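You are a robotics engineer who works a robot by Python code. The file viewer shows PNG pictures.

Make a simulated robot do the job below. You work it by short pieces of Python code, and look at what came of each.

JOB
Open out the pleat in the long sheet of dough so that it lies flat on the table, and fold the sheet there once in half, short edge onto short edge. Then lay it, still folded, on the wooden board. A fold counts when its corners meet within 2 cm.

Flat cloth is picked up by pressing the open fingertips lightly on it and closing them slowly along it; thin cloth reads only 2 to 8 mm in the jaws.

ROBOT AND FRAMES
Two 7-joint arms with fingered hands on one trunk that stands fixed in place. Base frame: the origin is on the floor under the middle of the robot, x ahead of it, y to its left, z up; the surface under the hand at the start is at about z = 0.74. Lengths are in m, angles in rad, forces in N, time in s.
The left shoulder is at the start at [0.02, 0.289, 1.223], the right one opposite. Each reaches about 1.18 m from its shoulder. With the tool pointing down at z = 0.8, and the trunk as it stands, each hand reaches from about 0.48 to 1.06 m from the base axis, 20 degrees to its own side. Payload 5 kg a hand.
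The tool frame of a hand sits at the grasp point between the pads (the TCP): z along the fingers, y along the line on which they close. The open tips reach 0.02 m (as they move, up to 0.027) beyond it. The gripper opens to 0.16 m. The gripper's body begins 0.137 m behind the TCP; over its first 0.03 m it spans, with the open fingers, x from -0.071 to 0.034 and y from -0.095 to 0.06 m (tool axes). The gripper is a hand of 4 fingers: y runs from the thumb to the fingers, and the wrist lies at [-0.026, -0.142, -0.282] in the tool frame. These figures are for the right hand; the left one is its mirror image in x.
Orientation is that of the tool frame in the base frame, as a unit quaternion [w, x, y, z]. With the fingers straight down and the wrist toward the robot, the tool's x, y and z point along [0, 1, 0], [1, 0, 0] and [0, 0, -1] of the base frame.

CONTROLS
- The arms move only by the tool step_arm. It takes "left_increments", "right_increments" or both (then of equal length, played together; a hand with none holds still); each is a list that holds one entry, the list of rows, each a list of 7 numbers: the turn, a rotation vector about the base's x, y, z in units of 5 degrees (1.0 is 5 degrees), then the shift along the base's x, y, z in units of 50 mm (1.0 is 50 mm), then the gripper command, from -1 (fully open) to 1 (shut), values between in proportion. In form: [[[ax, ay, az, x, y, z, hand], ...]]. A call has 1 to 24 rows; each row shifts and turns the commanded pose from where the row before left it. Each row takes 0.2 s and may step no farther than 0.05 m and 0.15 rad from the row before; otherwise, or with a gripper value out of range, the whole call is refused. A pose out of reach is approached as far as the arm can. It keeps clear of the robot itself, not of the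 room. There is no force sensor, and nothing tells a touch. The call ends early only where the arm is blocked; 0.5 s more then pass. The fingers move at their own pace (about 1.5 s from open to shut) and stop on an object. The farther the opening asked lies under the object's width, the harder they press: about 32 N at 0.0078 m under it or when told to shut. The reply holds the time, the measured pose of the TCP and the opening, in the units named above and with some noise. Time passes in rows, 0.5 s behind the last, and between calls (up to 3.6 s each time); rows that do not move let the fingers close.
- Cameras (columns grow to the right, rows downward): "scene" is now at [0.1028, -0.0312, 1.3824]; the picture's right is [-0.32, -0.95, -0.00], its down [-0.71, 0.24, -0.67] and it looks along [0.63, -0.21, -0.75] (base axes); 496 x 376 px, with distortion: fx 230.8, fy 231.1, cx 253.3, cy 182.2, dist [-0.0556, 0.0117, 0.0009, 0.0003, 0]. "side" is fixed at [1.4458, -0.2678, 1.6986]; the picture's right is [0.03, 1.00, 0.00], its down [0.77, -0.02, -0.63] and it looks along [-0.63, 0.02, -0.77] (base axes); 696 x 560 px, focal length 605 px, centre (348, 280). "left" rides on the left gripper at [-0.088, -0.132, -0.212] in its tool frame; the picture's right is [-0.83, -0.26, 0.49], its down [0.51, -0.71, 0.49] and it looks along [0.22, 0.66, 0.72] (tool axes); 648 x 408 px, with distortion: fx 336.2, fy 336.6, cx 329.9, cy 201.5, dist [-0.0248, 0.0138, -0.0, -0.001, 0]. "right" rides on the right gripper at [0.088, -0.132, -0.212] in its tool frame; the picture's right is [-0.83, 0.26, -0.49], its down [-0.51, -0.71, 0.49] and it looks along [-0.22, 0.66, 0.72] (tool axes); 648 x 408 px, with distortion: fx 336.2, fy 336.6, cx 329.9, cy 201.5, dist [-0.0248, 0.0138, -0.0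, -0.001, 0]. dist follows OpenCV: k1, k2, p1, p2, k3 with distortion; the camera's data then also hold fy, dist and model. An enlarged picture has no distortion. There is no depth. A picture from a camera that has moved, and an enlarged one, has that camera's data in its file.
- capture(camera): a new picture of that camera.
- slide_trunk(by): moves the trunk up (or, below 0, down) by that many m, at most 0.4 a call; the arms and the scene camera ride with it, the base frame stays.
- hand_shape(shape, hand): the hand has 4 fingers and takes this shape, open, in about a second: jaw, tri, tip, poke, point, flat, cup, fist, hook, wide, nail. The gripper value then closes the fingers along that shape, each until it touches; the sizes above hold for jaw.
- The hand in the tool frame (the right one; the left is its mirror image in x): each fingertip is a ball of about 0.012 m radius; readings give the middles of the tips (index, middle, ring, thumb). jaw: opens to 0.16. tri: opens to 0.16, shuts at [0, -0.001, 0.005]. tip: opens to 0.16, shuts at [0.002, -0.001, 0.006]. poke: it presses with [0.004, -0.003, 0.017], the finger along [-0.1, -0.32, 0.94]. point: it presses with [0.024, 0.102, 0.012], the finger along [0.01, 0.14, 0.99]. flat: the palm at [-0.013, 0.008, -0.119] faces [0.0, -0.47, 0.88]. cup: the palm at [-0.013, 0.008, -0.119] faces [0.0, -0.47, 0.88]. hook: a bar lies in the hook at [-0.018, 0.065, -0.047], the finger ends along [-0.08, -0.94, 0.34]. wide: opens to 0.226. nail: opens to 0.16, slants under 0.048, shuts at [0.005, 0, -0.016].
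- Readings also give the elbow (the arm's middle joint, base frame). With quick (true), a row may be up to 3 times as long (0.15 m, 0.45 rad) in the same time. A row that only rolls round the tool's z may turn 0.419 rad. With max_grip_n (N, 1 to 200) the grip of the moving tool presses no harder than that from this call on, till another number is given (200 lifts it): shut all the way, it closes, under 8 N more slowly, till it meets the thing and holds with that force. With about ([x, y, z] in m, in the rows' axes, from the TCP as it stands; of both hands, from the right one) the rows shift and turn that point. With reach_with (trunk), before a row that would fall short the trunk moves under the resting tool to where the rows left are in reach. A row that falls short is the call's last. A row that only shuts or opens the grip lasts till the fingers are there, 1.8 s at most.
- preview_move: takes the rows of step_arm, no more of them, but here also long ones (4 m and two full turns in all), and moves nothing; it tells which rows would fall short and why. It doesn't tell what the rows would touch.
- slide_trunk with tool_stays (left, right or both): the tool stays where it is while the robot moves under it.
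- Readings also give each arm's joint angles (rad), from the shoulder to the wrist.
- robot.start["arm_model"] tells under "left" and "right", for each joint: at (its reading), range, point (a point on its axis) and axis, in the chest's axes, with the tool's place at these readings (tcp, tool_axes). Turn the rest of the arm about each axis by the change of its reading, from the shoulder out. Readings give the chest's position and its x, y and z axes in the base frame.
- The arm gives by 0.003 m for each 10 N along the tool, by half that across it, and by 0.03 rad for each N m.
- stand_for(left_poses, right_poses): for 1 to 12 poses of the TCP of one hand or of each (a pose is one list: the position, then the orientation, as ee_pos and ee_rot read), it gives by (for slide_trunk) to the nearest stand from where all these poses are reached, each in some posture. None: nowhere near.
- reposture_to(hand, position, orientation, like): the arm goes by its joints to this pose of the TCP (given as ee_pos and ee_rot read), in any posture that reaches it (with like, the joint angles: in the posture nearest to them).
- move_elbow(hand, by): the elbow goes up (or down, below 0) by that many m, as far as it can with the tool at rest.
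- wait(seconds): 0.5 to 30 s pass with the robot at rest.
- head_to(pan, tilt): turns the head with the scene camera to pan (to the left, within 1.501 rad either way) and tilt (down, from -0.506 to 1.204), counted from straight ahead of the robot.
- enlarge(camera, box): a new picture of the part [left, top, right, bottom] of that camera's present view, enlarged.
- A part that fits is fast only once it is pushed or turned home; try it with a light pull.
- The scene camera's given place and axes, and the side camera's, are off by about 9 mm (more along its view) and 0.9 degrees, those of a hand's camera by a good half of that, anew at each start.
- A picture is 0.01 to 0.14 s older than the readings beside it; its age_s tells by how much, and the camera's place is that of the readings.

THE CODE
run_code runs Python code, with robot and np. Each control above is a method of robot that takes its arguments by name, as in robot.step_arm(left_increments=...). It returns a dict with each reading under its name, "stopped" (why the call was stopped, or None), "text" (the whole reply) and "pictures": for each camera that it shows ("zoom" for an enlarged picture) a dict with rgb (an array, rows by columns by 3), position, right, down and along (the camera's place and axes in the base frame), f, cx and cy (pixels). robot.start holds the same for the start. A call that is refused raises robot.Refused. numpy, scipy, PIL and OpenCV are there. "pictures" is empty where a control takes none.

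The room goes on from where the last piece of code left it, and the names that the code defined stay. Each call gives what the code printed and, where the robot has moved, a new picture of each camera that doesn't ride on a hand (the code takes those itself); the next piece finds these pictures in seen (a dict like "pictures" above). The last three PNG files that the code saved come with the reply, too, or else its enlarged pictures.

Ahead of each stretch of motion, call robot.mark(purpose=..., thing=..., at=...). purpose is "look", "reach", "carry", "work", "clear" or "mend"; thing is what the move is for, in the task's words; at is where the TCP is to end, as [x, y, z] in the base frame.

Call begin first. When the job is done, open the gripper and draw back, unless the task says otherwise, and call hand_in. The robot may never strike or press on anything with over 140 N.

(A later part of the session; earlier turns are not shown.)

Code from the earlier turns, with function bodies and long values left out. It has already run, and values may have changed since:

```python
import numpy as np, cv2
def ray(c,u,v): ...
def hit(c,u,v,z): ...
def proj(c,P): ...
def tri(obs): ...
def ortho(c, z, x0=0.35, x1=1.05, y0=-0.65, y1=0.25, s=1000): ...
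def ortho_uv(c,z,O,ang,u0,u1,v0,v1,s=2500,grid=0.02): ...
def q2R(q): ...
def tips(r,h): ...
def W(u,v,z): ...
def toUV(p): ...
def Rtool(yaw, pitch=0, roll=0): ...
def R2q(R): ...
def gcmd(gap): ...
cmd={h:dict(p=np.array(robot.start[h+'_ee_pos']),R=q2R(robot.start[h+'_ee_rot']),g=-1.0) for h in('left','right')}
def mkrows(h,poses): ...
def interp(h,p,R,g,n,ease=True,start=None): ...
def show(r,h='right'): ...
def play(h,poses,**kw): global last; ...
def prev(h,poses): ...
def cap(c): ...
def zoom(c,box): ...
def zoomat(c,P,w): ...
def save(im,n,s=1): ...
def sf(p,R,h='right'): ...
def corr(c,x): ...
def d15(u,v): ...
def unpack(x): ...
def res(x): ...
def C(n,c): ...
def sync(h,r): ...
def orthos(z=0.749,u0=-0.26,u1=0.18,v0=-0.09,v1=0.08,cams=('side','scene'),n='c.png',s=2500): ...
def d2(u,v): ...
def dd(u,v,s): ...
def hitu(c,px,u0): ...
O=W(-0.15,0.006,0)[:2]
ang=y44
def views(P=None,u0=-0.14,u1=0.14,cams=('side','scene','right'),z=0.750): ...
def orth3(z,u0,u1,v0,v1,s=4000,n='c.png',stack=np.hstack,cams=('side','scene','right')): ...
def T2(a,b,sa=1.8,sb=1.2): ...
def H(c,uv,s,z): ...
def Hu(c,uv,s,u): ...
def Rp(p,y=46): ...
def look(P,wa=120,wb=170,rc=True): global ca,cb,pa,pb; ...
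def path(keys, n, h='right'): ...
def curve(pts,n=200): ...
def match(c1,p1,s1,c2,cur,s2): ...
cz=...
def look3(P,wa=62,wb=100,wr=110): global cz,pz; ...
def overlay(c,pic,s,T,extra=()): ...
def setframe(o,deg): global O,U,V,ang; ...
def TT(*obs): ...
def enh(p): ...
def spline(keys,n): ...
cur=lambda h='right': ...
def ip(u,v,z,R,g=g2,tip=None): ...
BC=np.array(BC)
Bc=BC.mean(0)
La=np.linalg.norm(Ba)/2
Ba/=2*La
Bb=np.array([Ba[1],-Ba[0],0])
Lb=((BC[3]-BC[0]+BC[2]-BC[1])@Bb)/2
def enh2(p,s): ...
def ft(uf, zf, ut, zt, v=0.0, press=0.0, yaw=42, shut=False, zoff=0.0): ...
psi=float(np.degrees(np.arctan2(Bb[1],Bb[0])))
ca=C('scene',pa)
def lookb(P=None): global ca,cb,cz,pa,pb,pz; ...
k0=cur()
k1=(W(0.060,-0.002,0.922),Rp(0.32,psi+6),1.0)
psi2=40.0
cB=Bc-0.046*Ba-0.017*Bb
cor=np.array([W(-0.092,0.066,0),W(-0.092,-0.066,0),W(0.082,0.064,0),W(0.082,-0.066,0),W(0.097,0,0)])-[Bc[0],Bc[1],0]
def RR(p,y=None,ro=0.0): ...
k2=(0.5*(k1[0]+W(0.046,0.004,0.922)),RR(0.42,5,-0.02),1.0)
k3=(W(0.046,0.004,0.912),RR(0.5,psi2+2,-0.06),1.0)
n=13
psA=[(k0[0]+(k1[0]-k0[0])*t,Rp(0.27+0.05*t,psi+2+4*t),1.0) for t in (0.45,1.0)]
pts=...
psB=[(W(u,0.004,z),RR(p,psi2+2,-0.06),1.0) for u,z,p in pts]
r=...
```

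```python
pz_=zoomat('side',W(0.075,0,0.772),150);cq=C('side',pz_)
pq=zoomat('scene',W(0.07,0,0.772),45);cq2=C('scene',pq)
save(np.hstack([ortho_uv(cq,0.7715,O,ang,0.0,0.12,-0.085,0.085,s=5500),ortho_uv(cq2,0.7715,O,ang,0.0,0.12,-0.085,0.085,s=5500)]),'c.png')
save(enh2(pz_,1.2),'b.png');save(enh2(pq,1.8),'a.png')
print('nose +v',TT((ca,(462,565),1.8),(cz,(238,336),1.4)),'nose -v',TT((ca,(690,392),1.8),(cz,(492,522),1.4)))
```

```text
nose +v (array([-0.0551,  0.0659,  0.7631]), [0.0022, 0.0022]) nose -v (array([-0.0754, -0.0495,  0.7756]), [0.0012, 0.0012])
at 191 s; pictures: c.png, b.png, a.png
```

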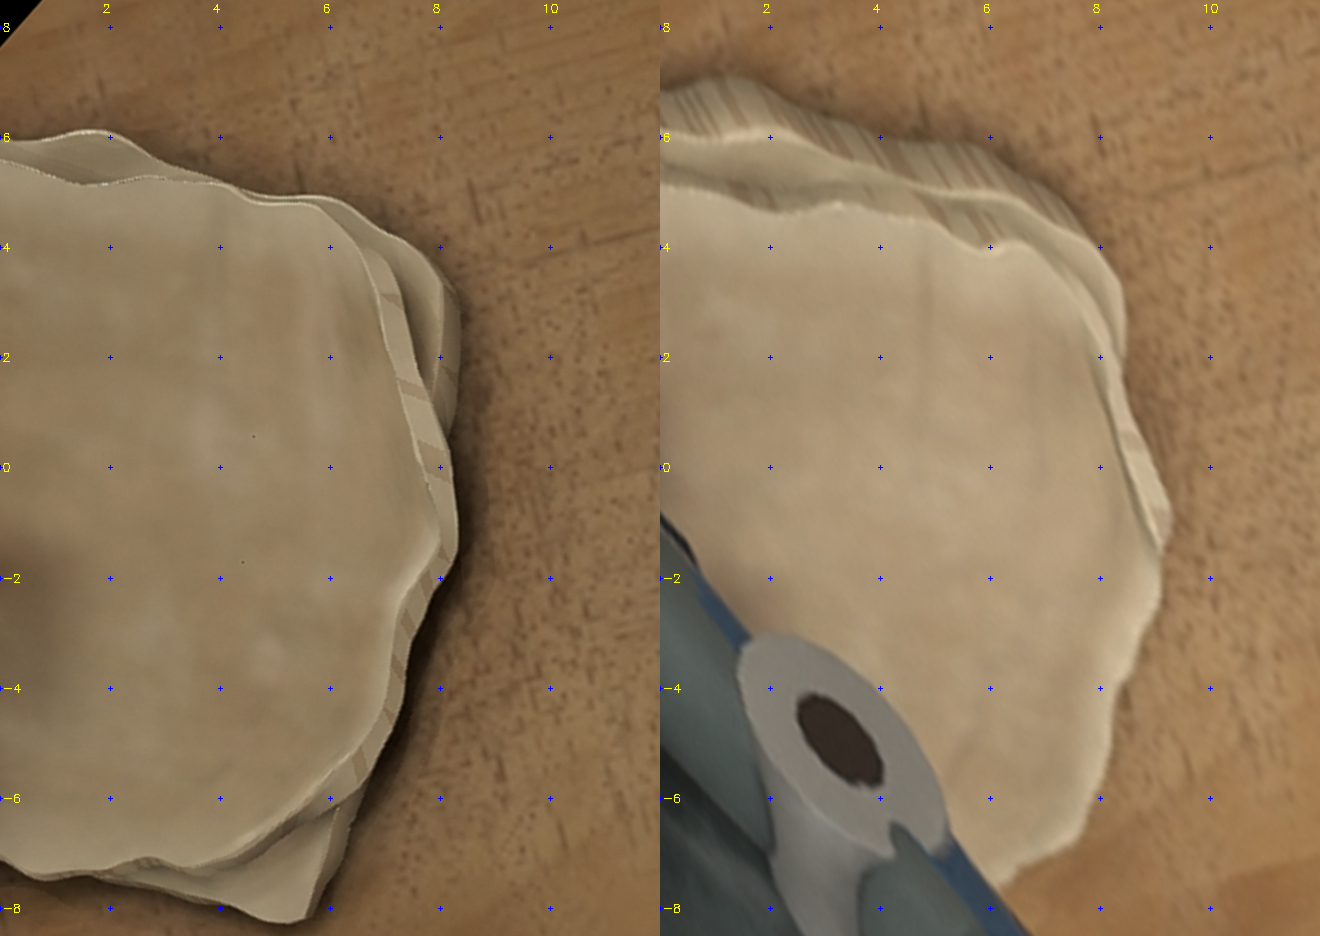

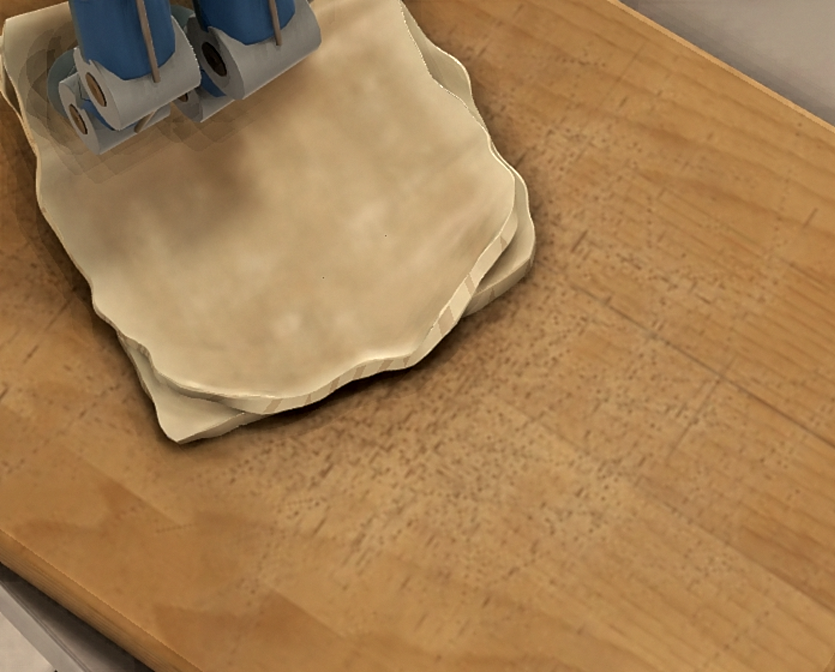

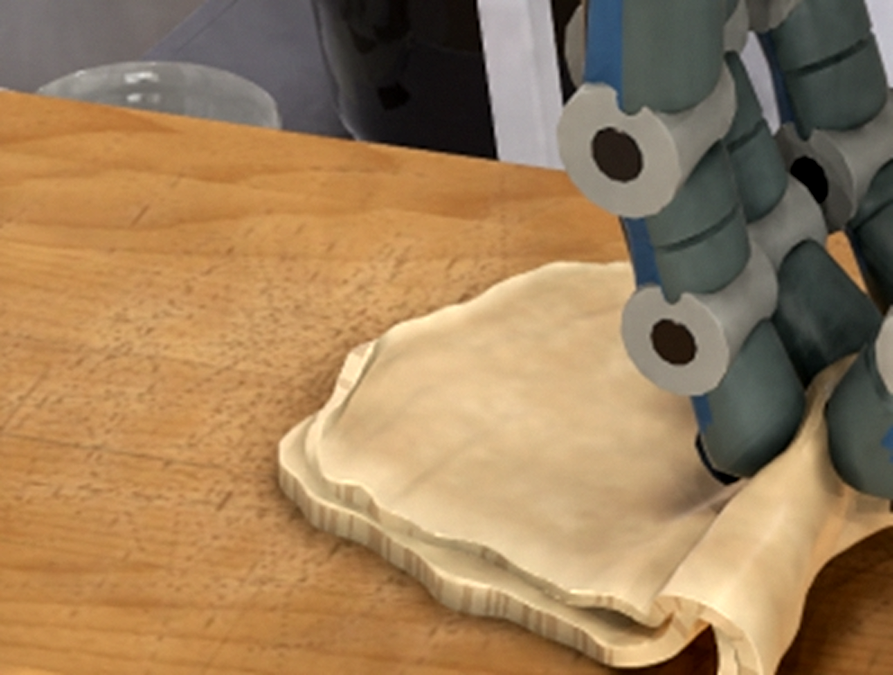

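```python
setframe(W(0.069,-0.021,0),29.5);print(np.round(toUV(cmd['right']['p']),4),np.round(toUV(BC),3))
from scipy.optimize import brentq
BIAS=np.array([0.0,0.0033,-0.003])
def ft2(uf,zf,ut,zt,v,roll,yaw=29.5,press=0.0,shut=False):
    d=np.hypot(uf-ut,zf-zt);zt_=0.0045 if d>0.04 else 0.0035
    ti=np.array([0.0105,d/2,0.006]);tt=np.array([0,-d/2,zt_])
    f=lambda p:(Rtool(np.radians(yaw),p,roll)@(ti-tt))[2]-(zf-zt)
    p=brentq(f,-0.8,0.9);R=Rtool(np.radians(yaw),p,roll)
    return (W(*(np.array([ut,v,zt-press])-BIAS))-R@tt,R,1.0 if shut else gcmd(max(d-0.025,0.0)))
pit=lambda q:round(float(np.arcsin(q[1][2,1])),3)
zb=0.7815
ps=[(W(-0.117,0.0035,0.8005),Rtool(np.radians(39),0.06,-0.08),1.0),(W(-0.114,0.003,0.795),Rtool(np.radians(36),0.03,-0.10),1.0),(W(-0.113,0.0025,0.7905),Rtool(np.radians(34),0.03,-0.11),1.0)]
ps+=[ft2(-0.090,0.7825,-0.126,0.7830,0.004,-0.12,32),ft2(-0.081,0.7845,-0.128,0.7825,0.003,-0.13,31),ft2(-0.071,0.786,-0.130,0.7822,0.002,-0.15,30),ft2(-0.063,0.785,-0.131,0.782,0.001,-0.17),ft2(-0.062,0.7825,-0.132,0.782,0.001,-0.18)]
print([pit(q) for q in ps])
ps3=[ft2(-0.055,zb,-0.160,zb,0.0,-0.18,press=0.002)]
r=prev('right',ps+ps3)
if 'every row is in reach' in r['text']:
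    robot.mark(purpose='work',thing='fold of the dough sheet',at=list(ps[-1][0]))
    r=play('right',ps)
    look3(W(-0.09,0.0,0.78),62,190,170)
```

```text
[-0.1186  0.0034  0.807 ] [[-0.238  0.047  0.764]
 [ 0.087  0.198  0.764]
 [ 0.192 -0.024  0.766]
 [-0.132 -0.174  0.767]]
[0.06, 0.03, 0.03, 0.09, 0.103, 0.116, 0.092, 0.055]
every row is in reach
right fingertips at the last pose, as now bent (base frame): [[0.941, -0.33, 0.778], [0.952, -0.357, 0.786], [0.964, -0.383, 0.796], [0.921, -0.349, 0.783]]
t 193.0 stopped None pos uvz [-0.0988 -0.0002  0.7896] err [-0.002   0.0004 -0.0017] rot err [-0.0026 -0.002   0.0041] gap 0.0463
 tips tool [[0.0111, 0.0352, 0.0069], [-0.019, 0.0352, 0.0056], [-0.0489, 0.0348, 0.0], [0.0008, -0.0366, 0.0052]]
 tips uvz [[-0.0632, 0.0096, 0.7828], [-0.0635, -0.0197, 0.7895], [-0.0644, -0.0481, 0.8004], [-0.1351, -0.0005, 0.7823]]
at 193 s; pictures: scene, side, a.png, b.png, c.png
```

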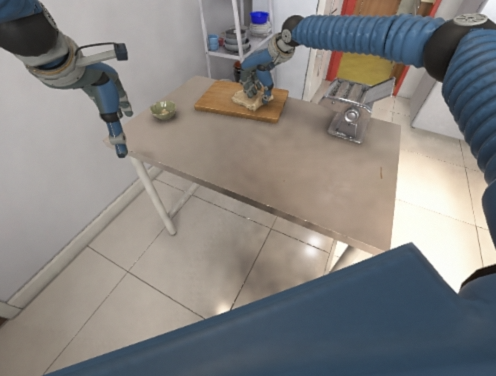

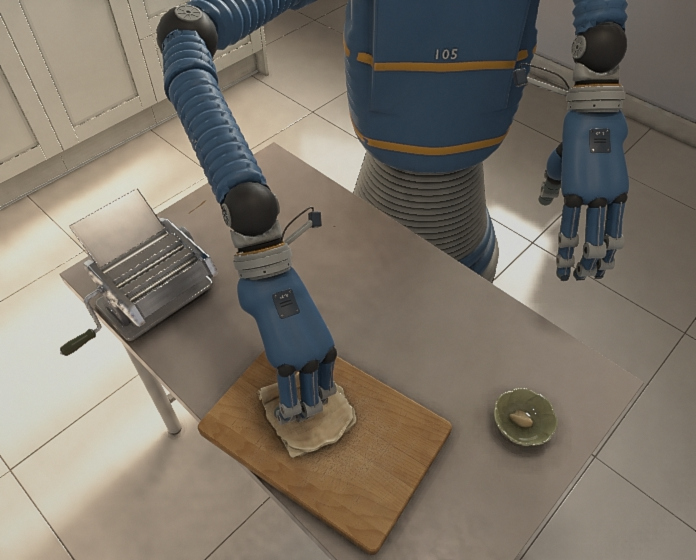

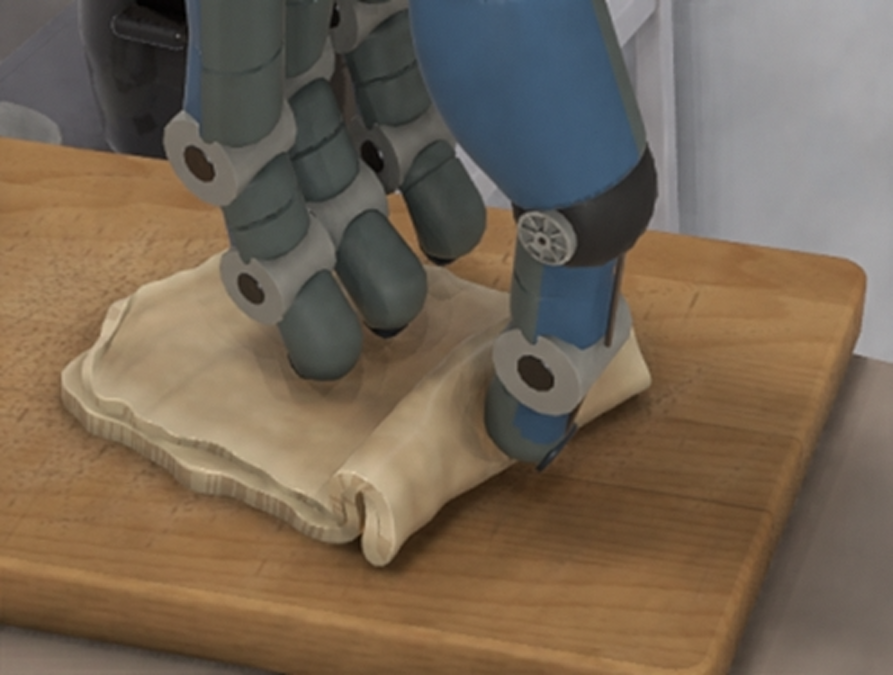

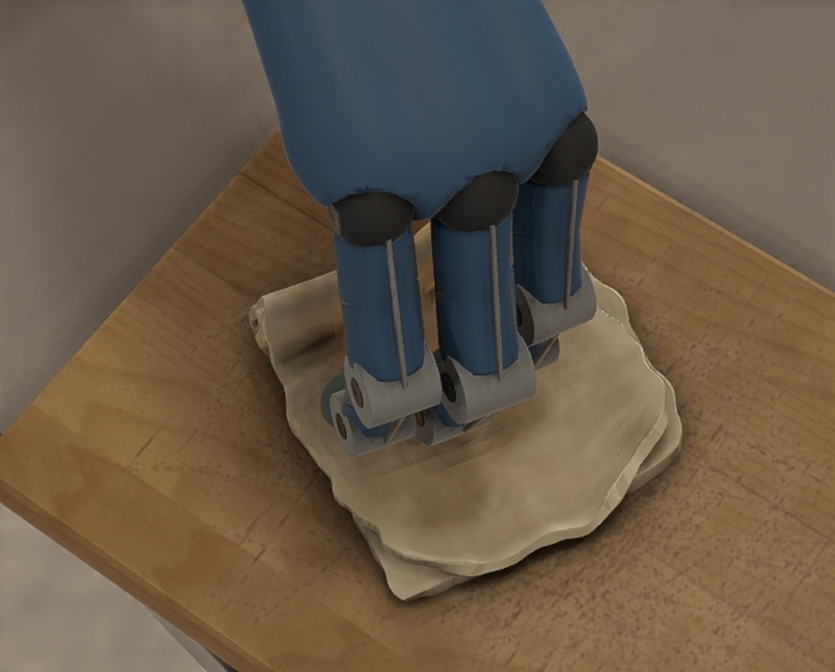

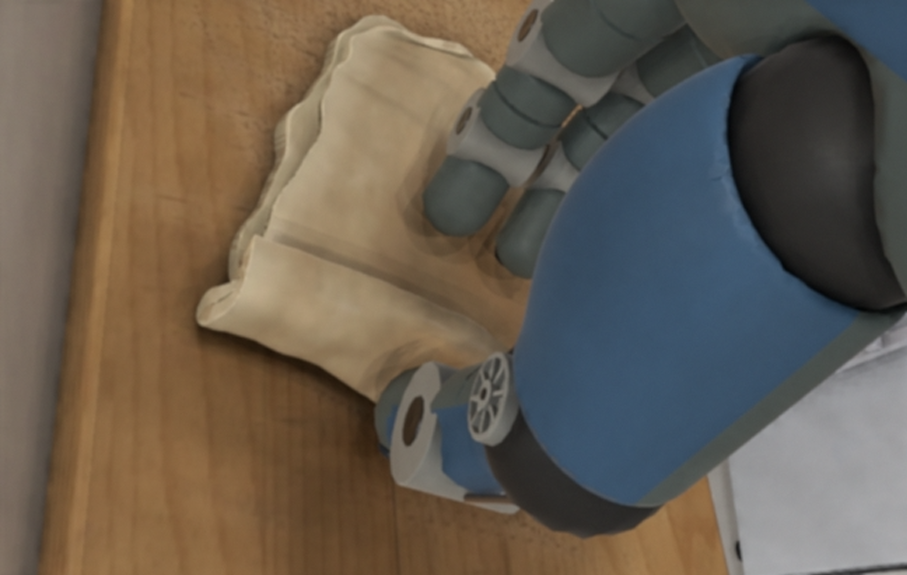

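```python
BIAS=np.array([-0.001,0.001,-0.002])
ps=[ft2(-0.061,0.781,-0.1295,0.781,0.001,-0.16),ft2(-0.061,0.779,-0.1285,0.779,0.001,-0.15),ft2(-0.061,0.777,-0.1285,0.777,0.001,-0.15)]
print([pit(q) for q in ps])
r=prev('right',ps+[ft2(-0.055,0.777,-0.160,0.777,0.0,-0.15)])
if 'every row is in reach' in r['text']:
    r=play('right',ps)
    look3(W(-0.11,0.0,0.775),45,190,120)
```

```text
[0.046, 0.045, 0.045]
every row is in reach
right fingertips at the last pose, as now bent (base frame): [[0.957, -0.318, 0.776], [0.972, -0.343, 0.781], [0.986, -0.368, 0.791], [0.9, -0.363, 0.777]]
t 194.3 stopped None pos uvz [-0.0941  0.002   0.7879] err [-0.0007  0.0011  0.0029] rot err [ 0.0008 -0.0074  0.0013] gap 0.038
 tips tool [[0.0098, 0.0314, 0.0054], [-0.0191, 0.031, 0.0056], [-0.0488, 0.0268, -0.0006], [0.0, -0.0323, 0.0036]]
 tips uvz [[-0.0624, 0.0109, 0.7827], [-0.0629, -0.0177, 0.7869], [-0.0676, -0.0461, 0.7973], [-0.1261, 0.0014, 0.7827]]
at 194 s; pictures: scene, side, a.png, b.png, c.png
```

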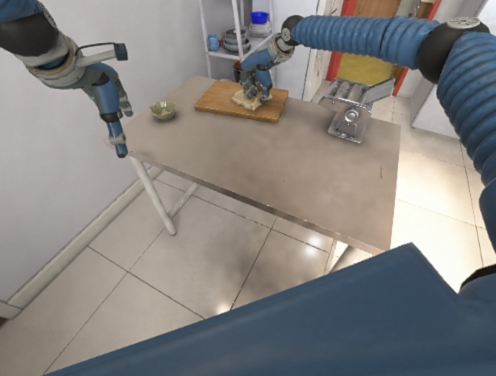

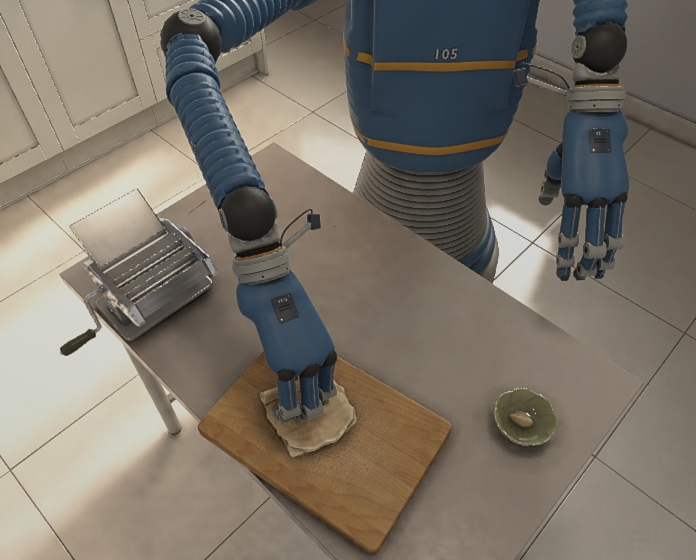

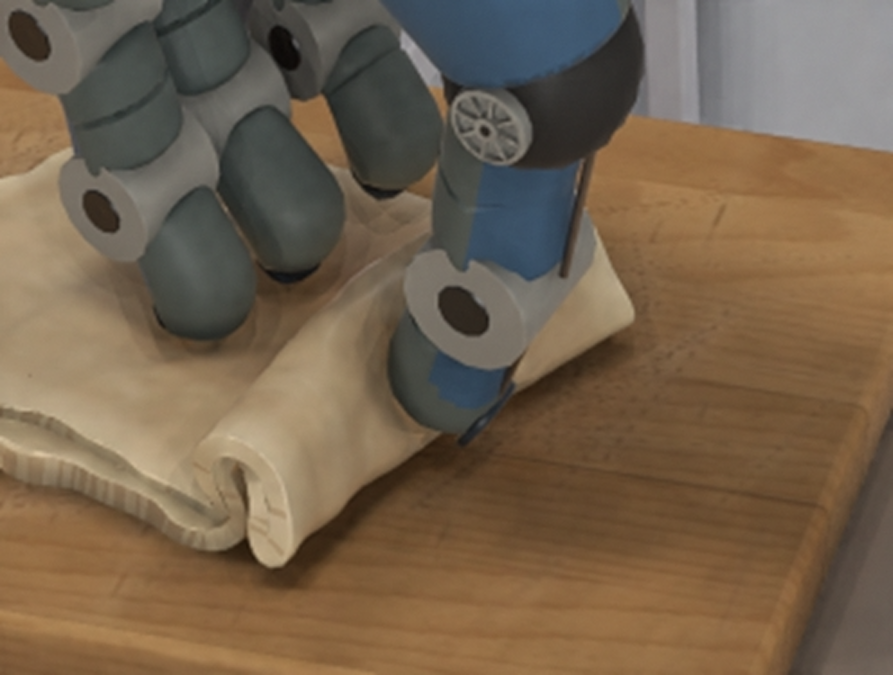

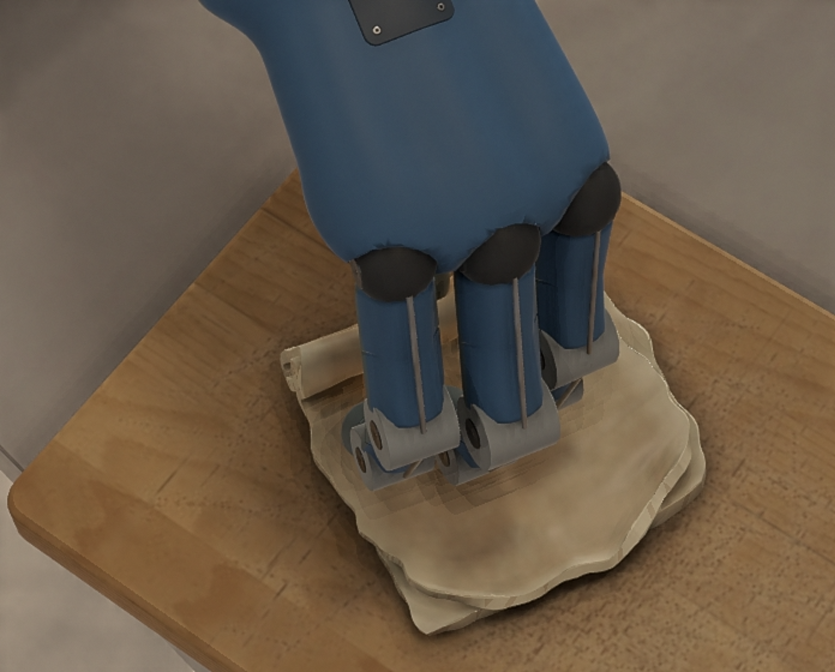

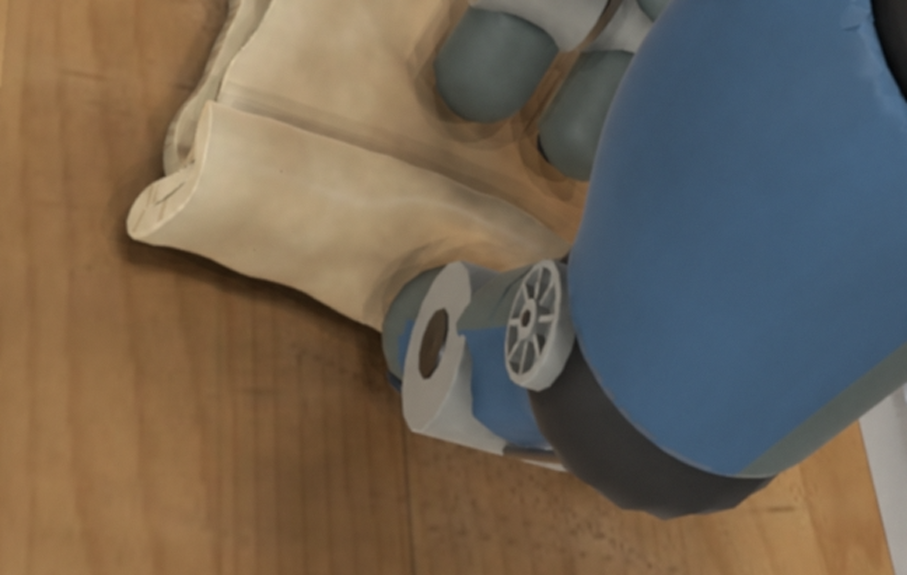

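```python
ps=[]
for t in (0.0,0.12,0.27,0.44,0.61,0.77,0.9,1.0,1.0):
    ps.append(ft2(-0.061+0.004*t,0.7795,-0.1285-0.033*t,0.7795,0.001-0.001*t,-0.15))
robot.mark(purpose='work',thing='fold of the dough sheet',at=list(ps[-1][0]))
r=play('right',ps)
look3(W(-0.11,0.0,0.775),62,190,170)
```

```text
t 196.7 stopped None pos uvz [-0.1055  0.0037  0.7864] err [ 0.0006  0.005  -0.0011] rot err [ 0.004  -0.0092  0.0031] gap 0.0822
 tips tool [[0.0113, 0.0571, 0.0076], [-0.0186, 0.0517, 0.0061], [-0.049, 0.0521, 0.0013], [0.0002, -0.0523, 0.0056]]
 tips uvz [[-0.0481, 0.0139, 0.7794], [-0.0536, -0.0154, 0.7852], [-0.0535, -0.0448, 0.7945], [-0.1575, 0.0029, 0.7788]]
at 197 s; pictures: scene, side, a.png, b.png, c.png
```

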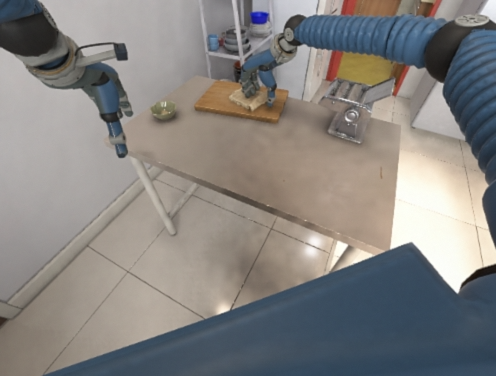

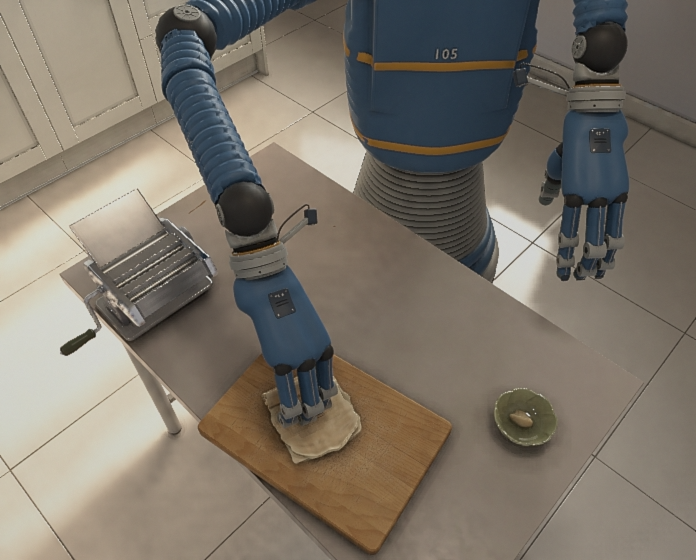

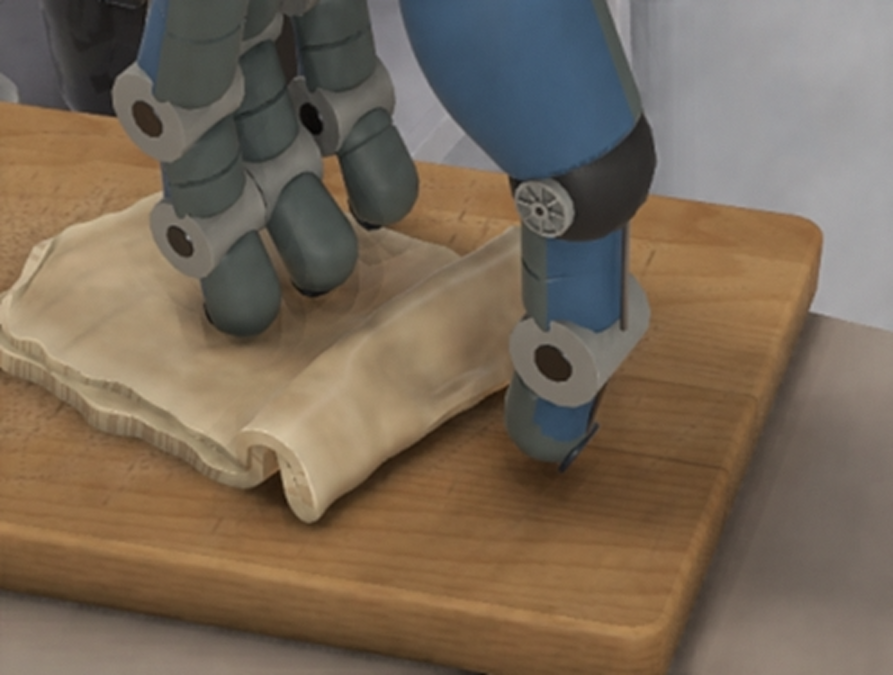

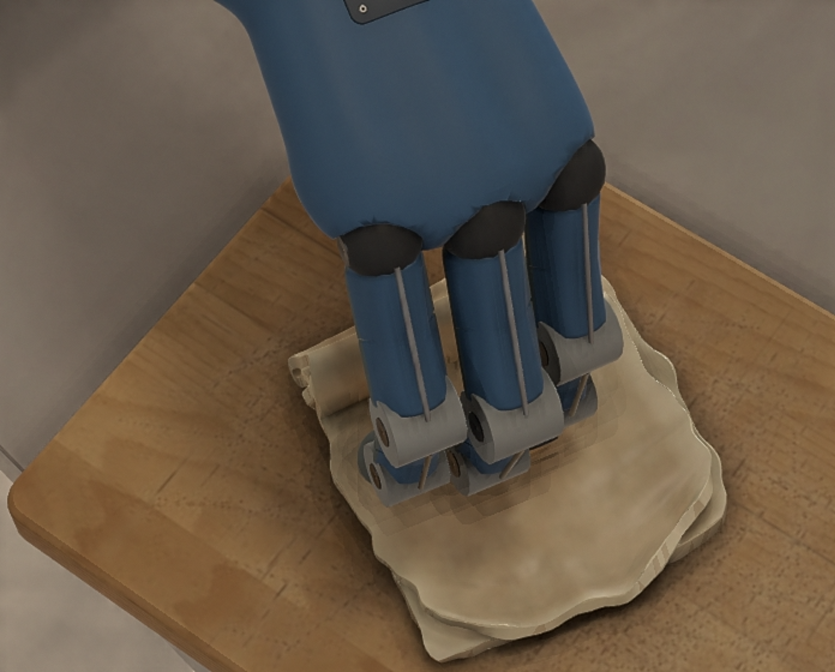

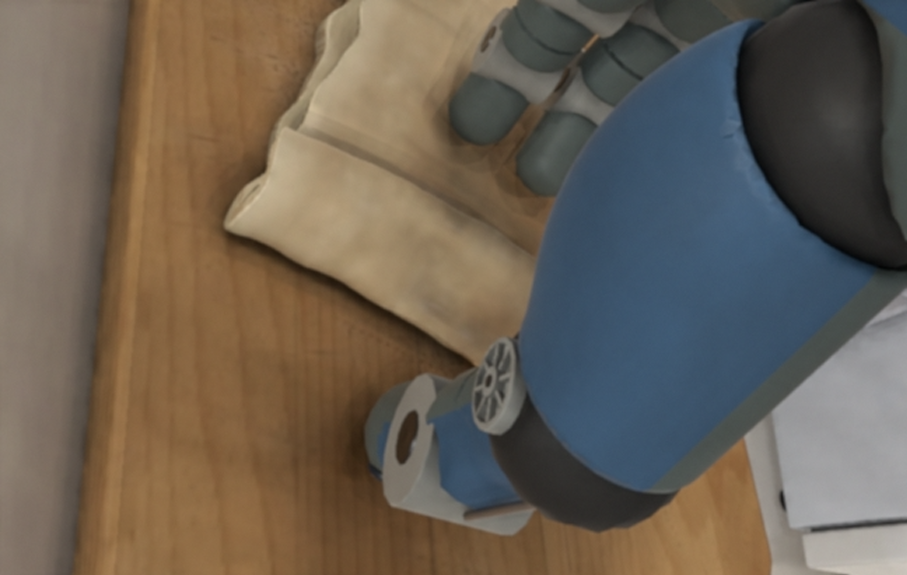

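```python
pr=cap('right');q=proj(pr,W(-0.10,0.02,0.772))[0];pz=zoom('right',[q[0]-130,q[1]-82,q[0]+130,q[1]+82]);cz=C('right',pz)
pq=zoomat('scene',W(-0.10,0,0.772),50);cq2=C('scene',pq)
save(np.hstack([ortho_uv(cz,0.771,O,ang,-0.16,-0.04,-0.085,0.085,s=5000),ortho_uv(cq2,0.771,O,ang,-0.16,-0.04,-0.085,0.085,s=5000)]),'c.png')
```

```text
at 197 s; pictures: c.png
```

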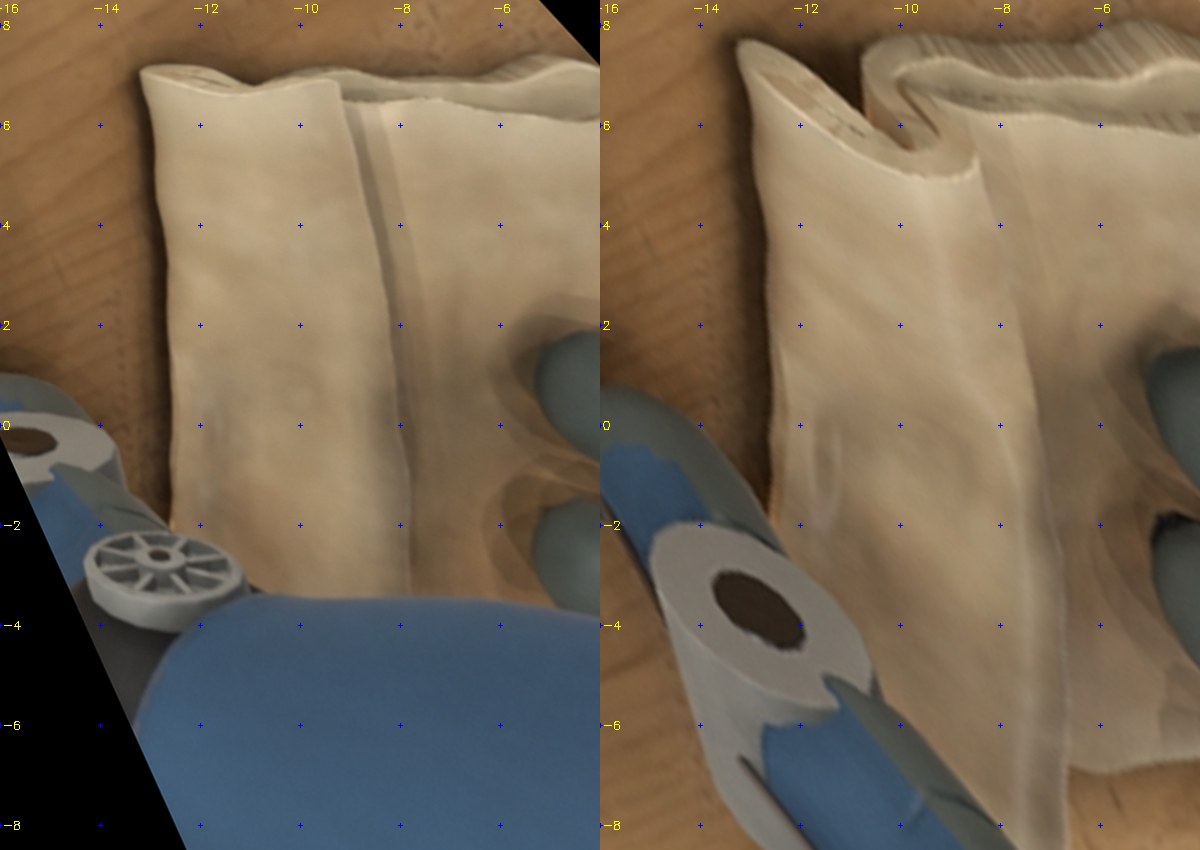

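```python
ro=-0.19;vq=0.002
ps=[ft2(-0.052,0.787,-0.158,0.787,vq,-0.16),ft2(-0.051,0.798,-0.148,0.799,vq,-0.18),ft2(-0.050,0.803,-0.130,0.804,vq,ro),ft2(-0.050,0.801,-0.117,0.802,vq,ro),ft2(-0.050,0.794,-0.114,0.794,vq,ro),ft2(-0.050,0.786,-0.115,0.786,vq,ro),ft2(-0.050,0.781,-0.117,0.780,vq,ro),ft2(-0.050,0.780,-0.118,0.7785,vq,ro)]
ps2=[ft2(-0.050-0.003*t,0.7802,-0.118-0.034*t,0.7790,vq,ro) for t in (0.12,0.27,0.44,0.61,0.77,0.9,1.0,1.0)]
print([pit(q) for q in ps+ps2])
r=prev('right',ps+ps2)
if 'every row is in reach' in r['text']:
    robot.mark(purpose='mend',thing='fold of the dough sheet',at=list(ps2[-1][0]))
    r=play('right',ps+ps2)
    look3(W(-0.10,0.0,0.775),62,190,170)
```

```text
[0.03, 0.024, 0.031, 0.037, 0.054, 0.053, 0.066, 0.073, 0.065, 0.061, 0.057, 0.054, 0.051, 0.049, 0.047, 0.047]
every row is in reach
right fingertips at the last pose, as now bent (base frame): [[0.98, -0.303, 0.779], [0.99, -0.331, 0.786], [1.003, -0.356, 0.796], [0.889, -0.366, 0.778]]
t 200.6 stopped None pos uvz [-0.1002  0.0052  0.7869] err [-0.0003  0.0037 -0.0008] rot err [ 0.0029 -0.0045  0.0042] gap 0.0656
 tips tool [[0.0099, 0.0482, 0.0065], [-0.0187, 0.0431, 0.0053], [-0.0488, 0.0438, 0.0005], [0.0002, -0.0428, 0.0034]]
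 tips uvz [[-0.0517, 0.0139, 0.7812], [-0.057, -0.014, 0.7875], [-0.0568, -0.0426, 0.7979], [-0.1428, 0.0046, 0.7813]]
at 201 s; pictures: scene, side, a.png, b.png, c.png
```

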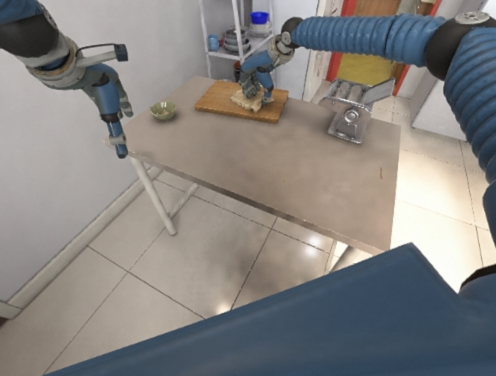

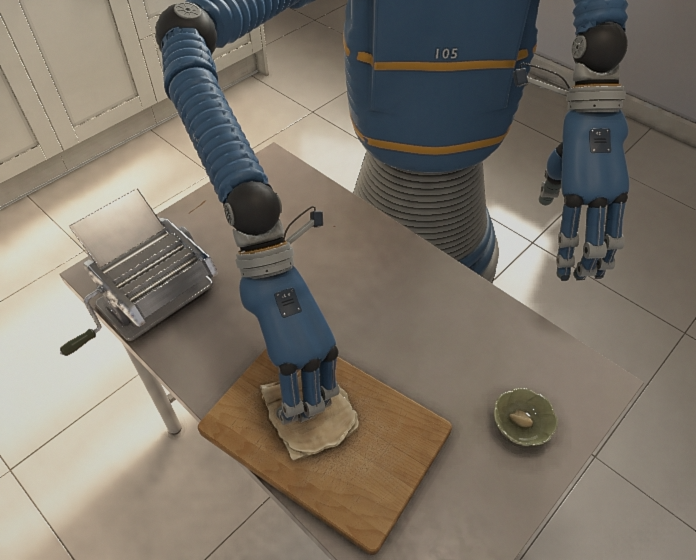

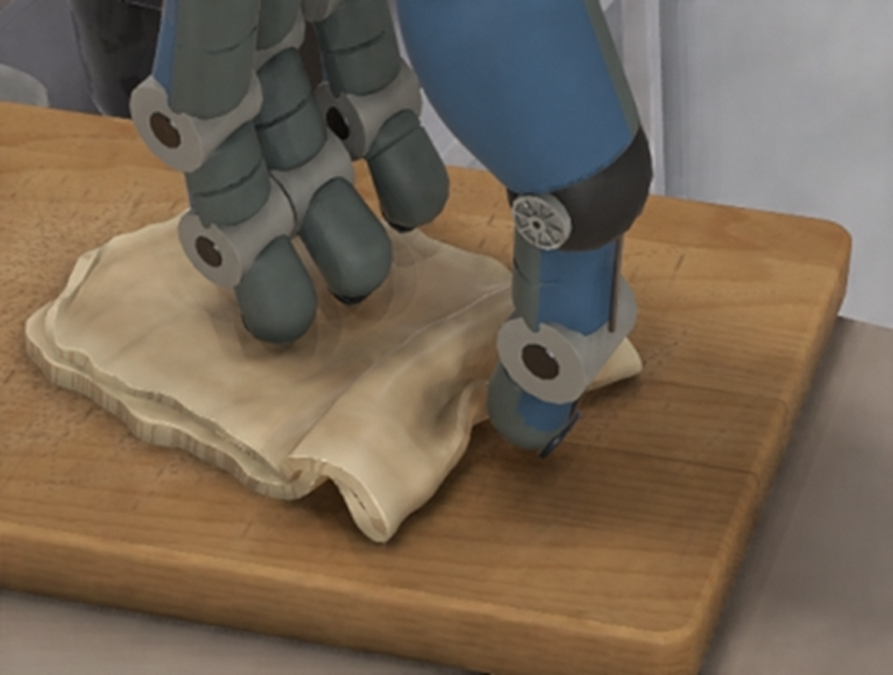

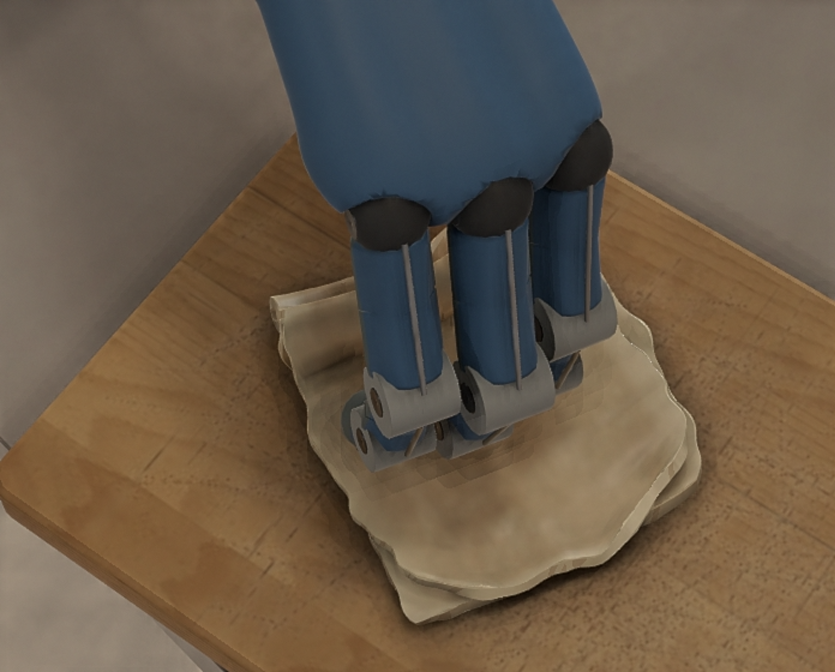

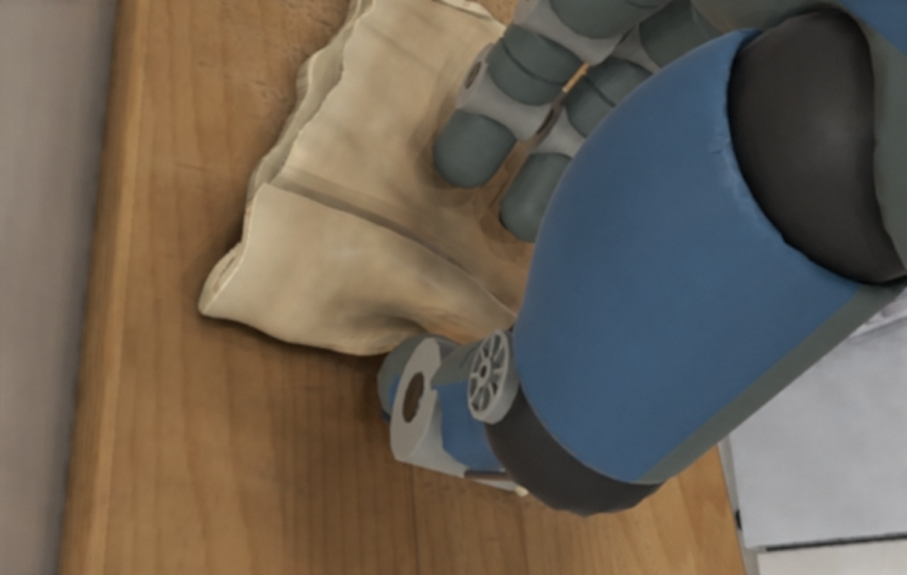

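```python
pr=cap('right');q=proj(pr,W(-0.11,0.02,0.775))[0];pz=zoom('right',[q[0]-90,q[1]-57,q[0]+90,q[1]+57]);cz=C('right',pz)
pa=zoomat('scene',W(-0.11,0.005,0.775),36);ca=C('scene',pa)
save(enh2(pa,1.8),'a.png');save(enh2(pz,1.4),'b.png')
pq=zoomat('scene',W(-0.10,0,0.772),50);cq2=C('scene',pq)
save(np.hstack([ortho_uv(C('right',pr),0.771,O,ang,-0.17,-0.04,-0.085,0.085,s=5000),ortho_uv(cq2,0.771,O,ang,-0.17,-0.04,-0.085,0.085,s=5000)]),'c.png')
```

```text
at 201 s; pictures: a.png, b.png, c.png
```

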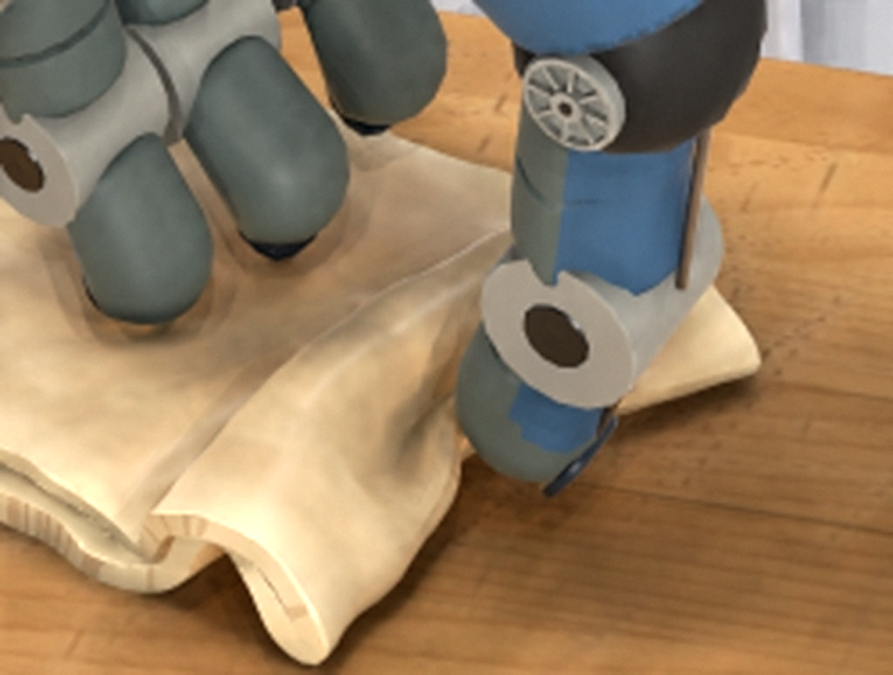

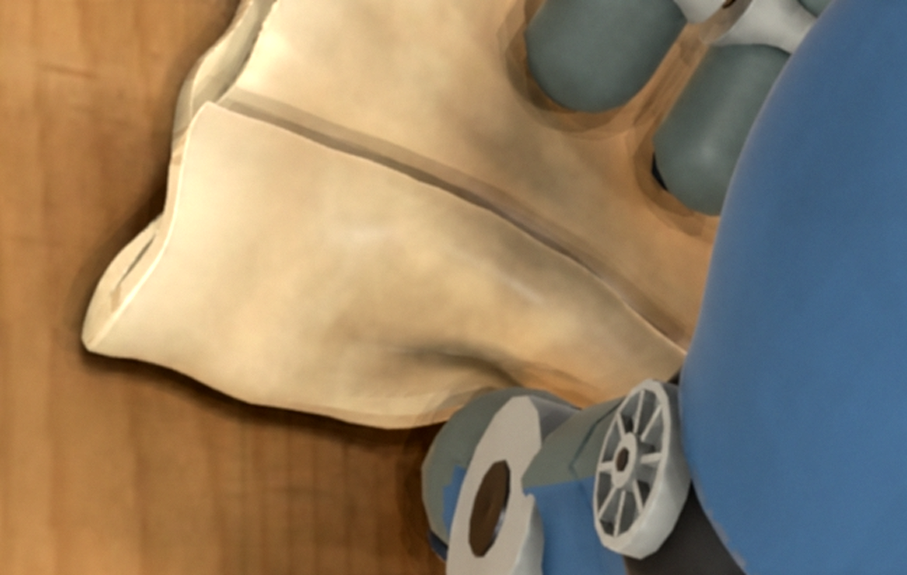

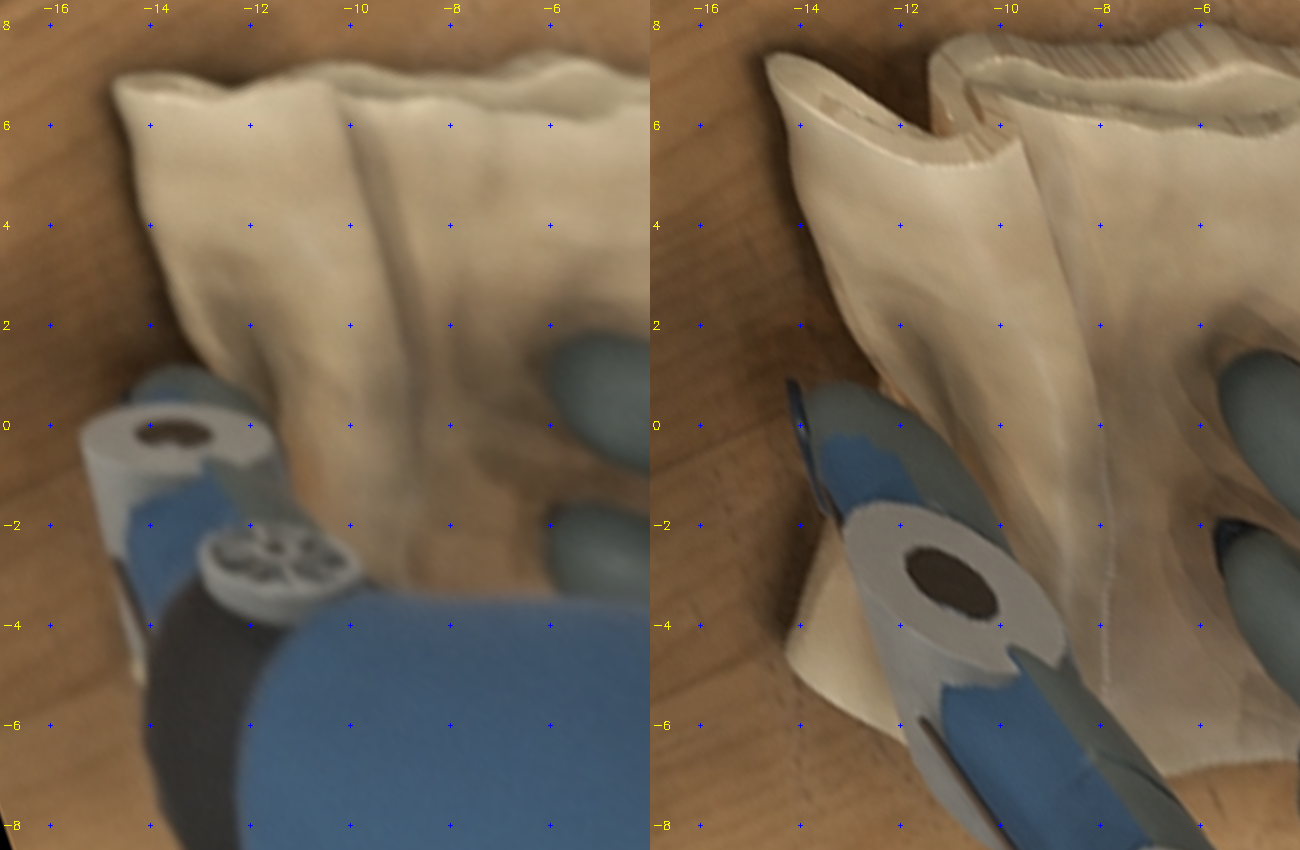

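```python
ps=[ft2(-0.053,0.786,-0.150,0.786,vq,ro),ft2(-0.053,0.798,-0.149,0.799,vq,ro),ft2(-0.050,0.812,-0.143,0.813,vq-0.006,ro),ft2(-0.047,0.818,-0.138,0.819,vq-0.014,ro)]
r=play('right',ps)
pr=cap('right');q=proj(pr,W(-0.11,0.01,0.775))[0];pz=zoom('right',[q[0]-90,q[1]-57,q[0]+90,q[1]+57]);cz=C('right',pz)
pa=zoomat('scene',W(-0.11,0.005,0.778),40);ca=C('scene',pa)
pb=zoomat('side',W(-0.06,0.0,0.775),180);cb=C('side',pb)
save(enh2(pa,1.8),'a.png');save(enh2(pz,1.4),'b.png');save(enh2(pb,1.2),'c.png')
```

```text
t 202.5 stopped None pos uvz [-0.0928 -0.0099  0.8245] err [-0.0022  0.0014 -0.0021] rot err [0.0027 0.0002 0.0019] gap 0.066
 tips tool [[0.0108, 0.0458, 0.006], [-0.0198, 0.0458, 0.0059], [-0.0493, 0.0461, 0.001], [-0.0004, -0.0469, 0.0045]]
 tips uvz [[-0.0468, -0.0003, 0.8179], [-0.0469, -0.0303, 0.8237], [-0.0469, -0.0584, 0.834], [-0.1396, -0.0112, 0.8188]]
at 202 s; pictures: scene, side, a.png, b.png, c.png
```

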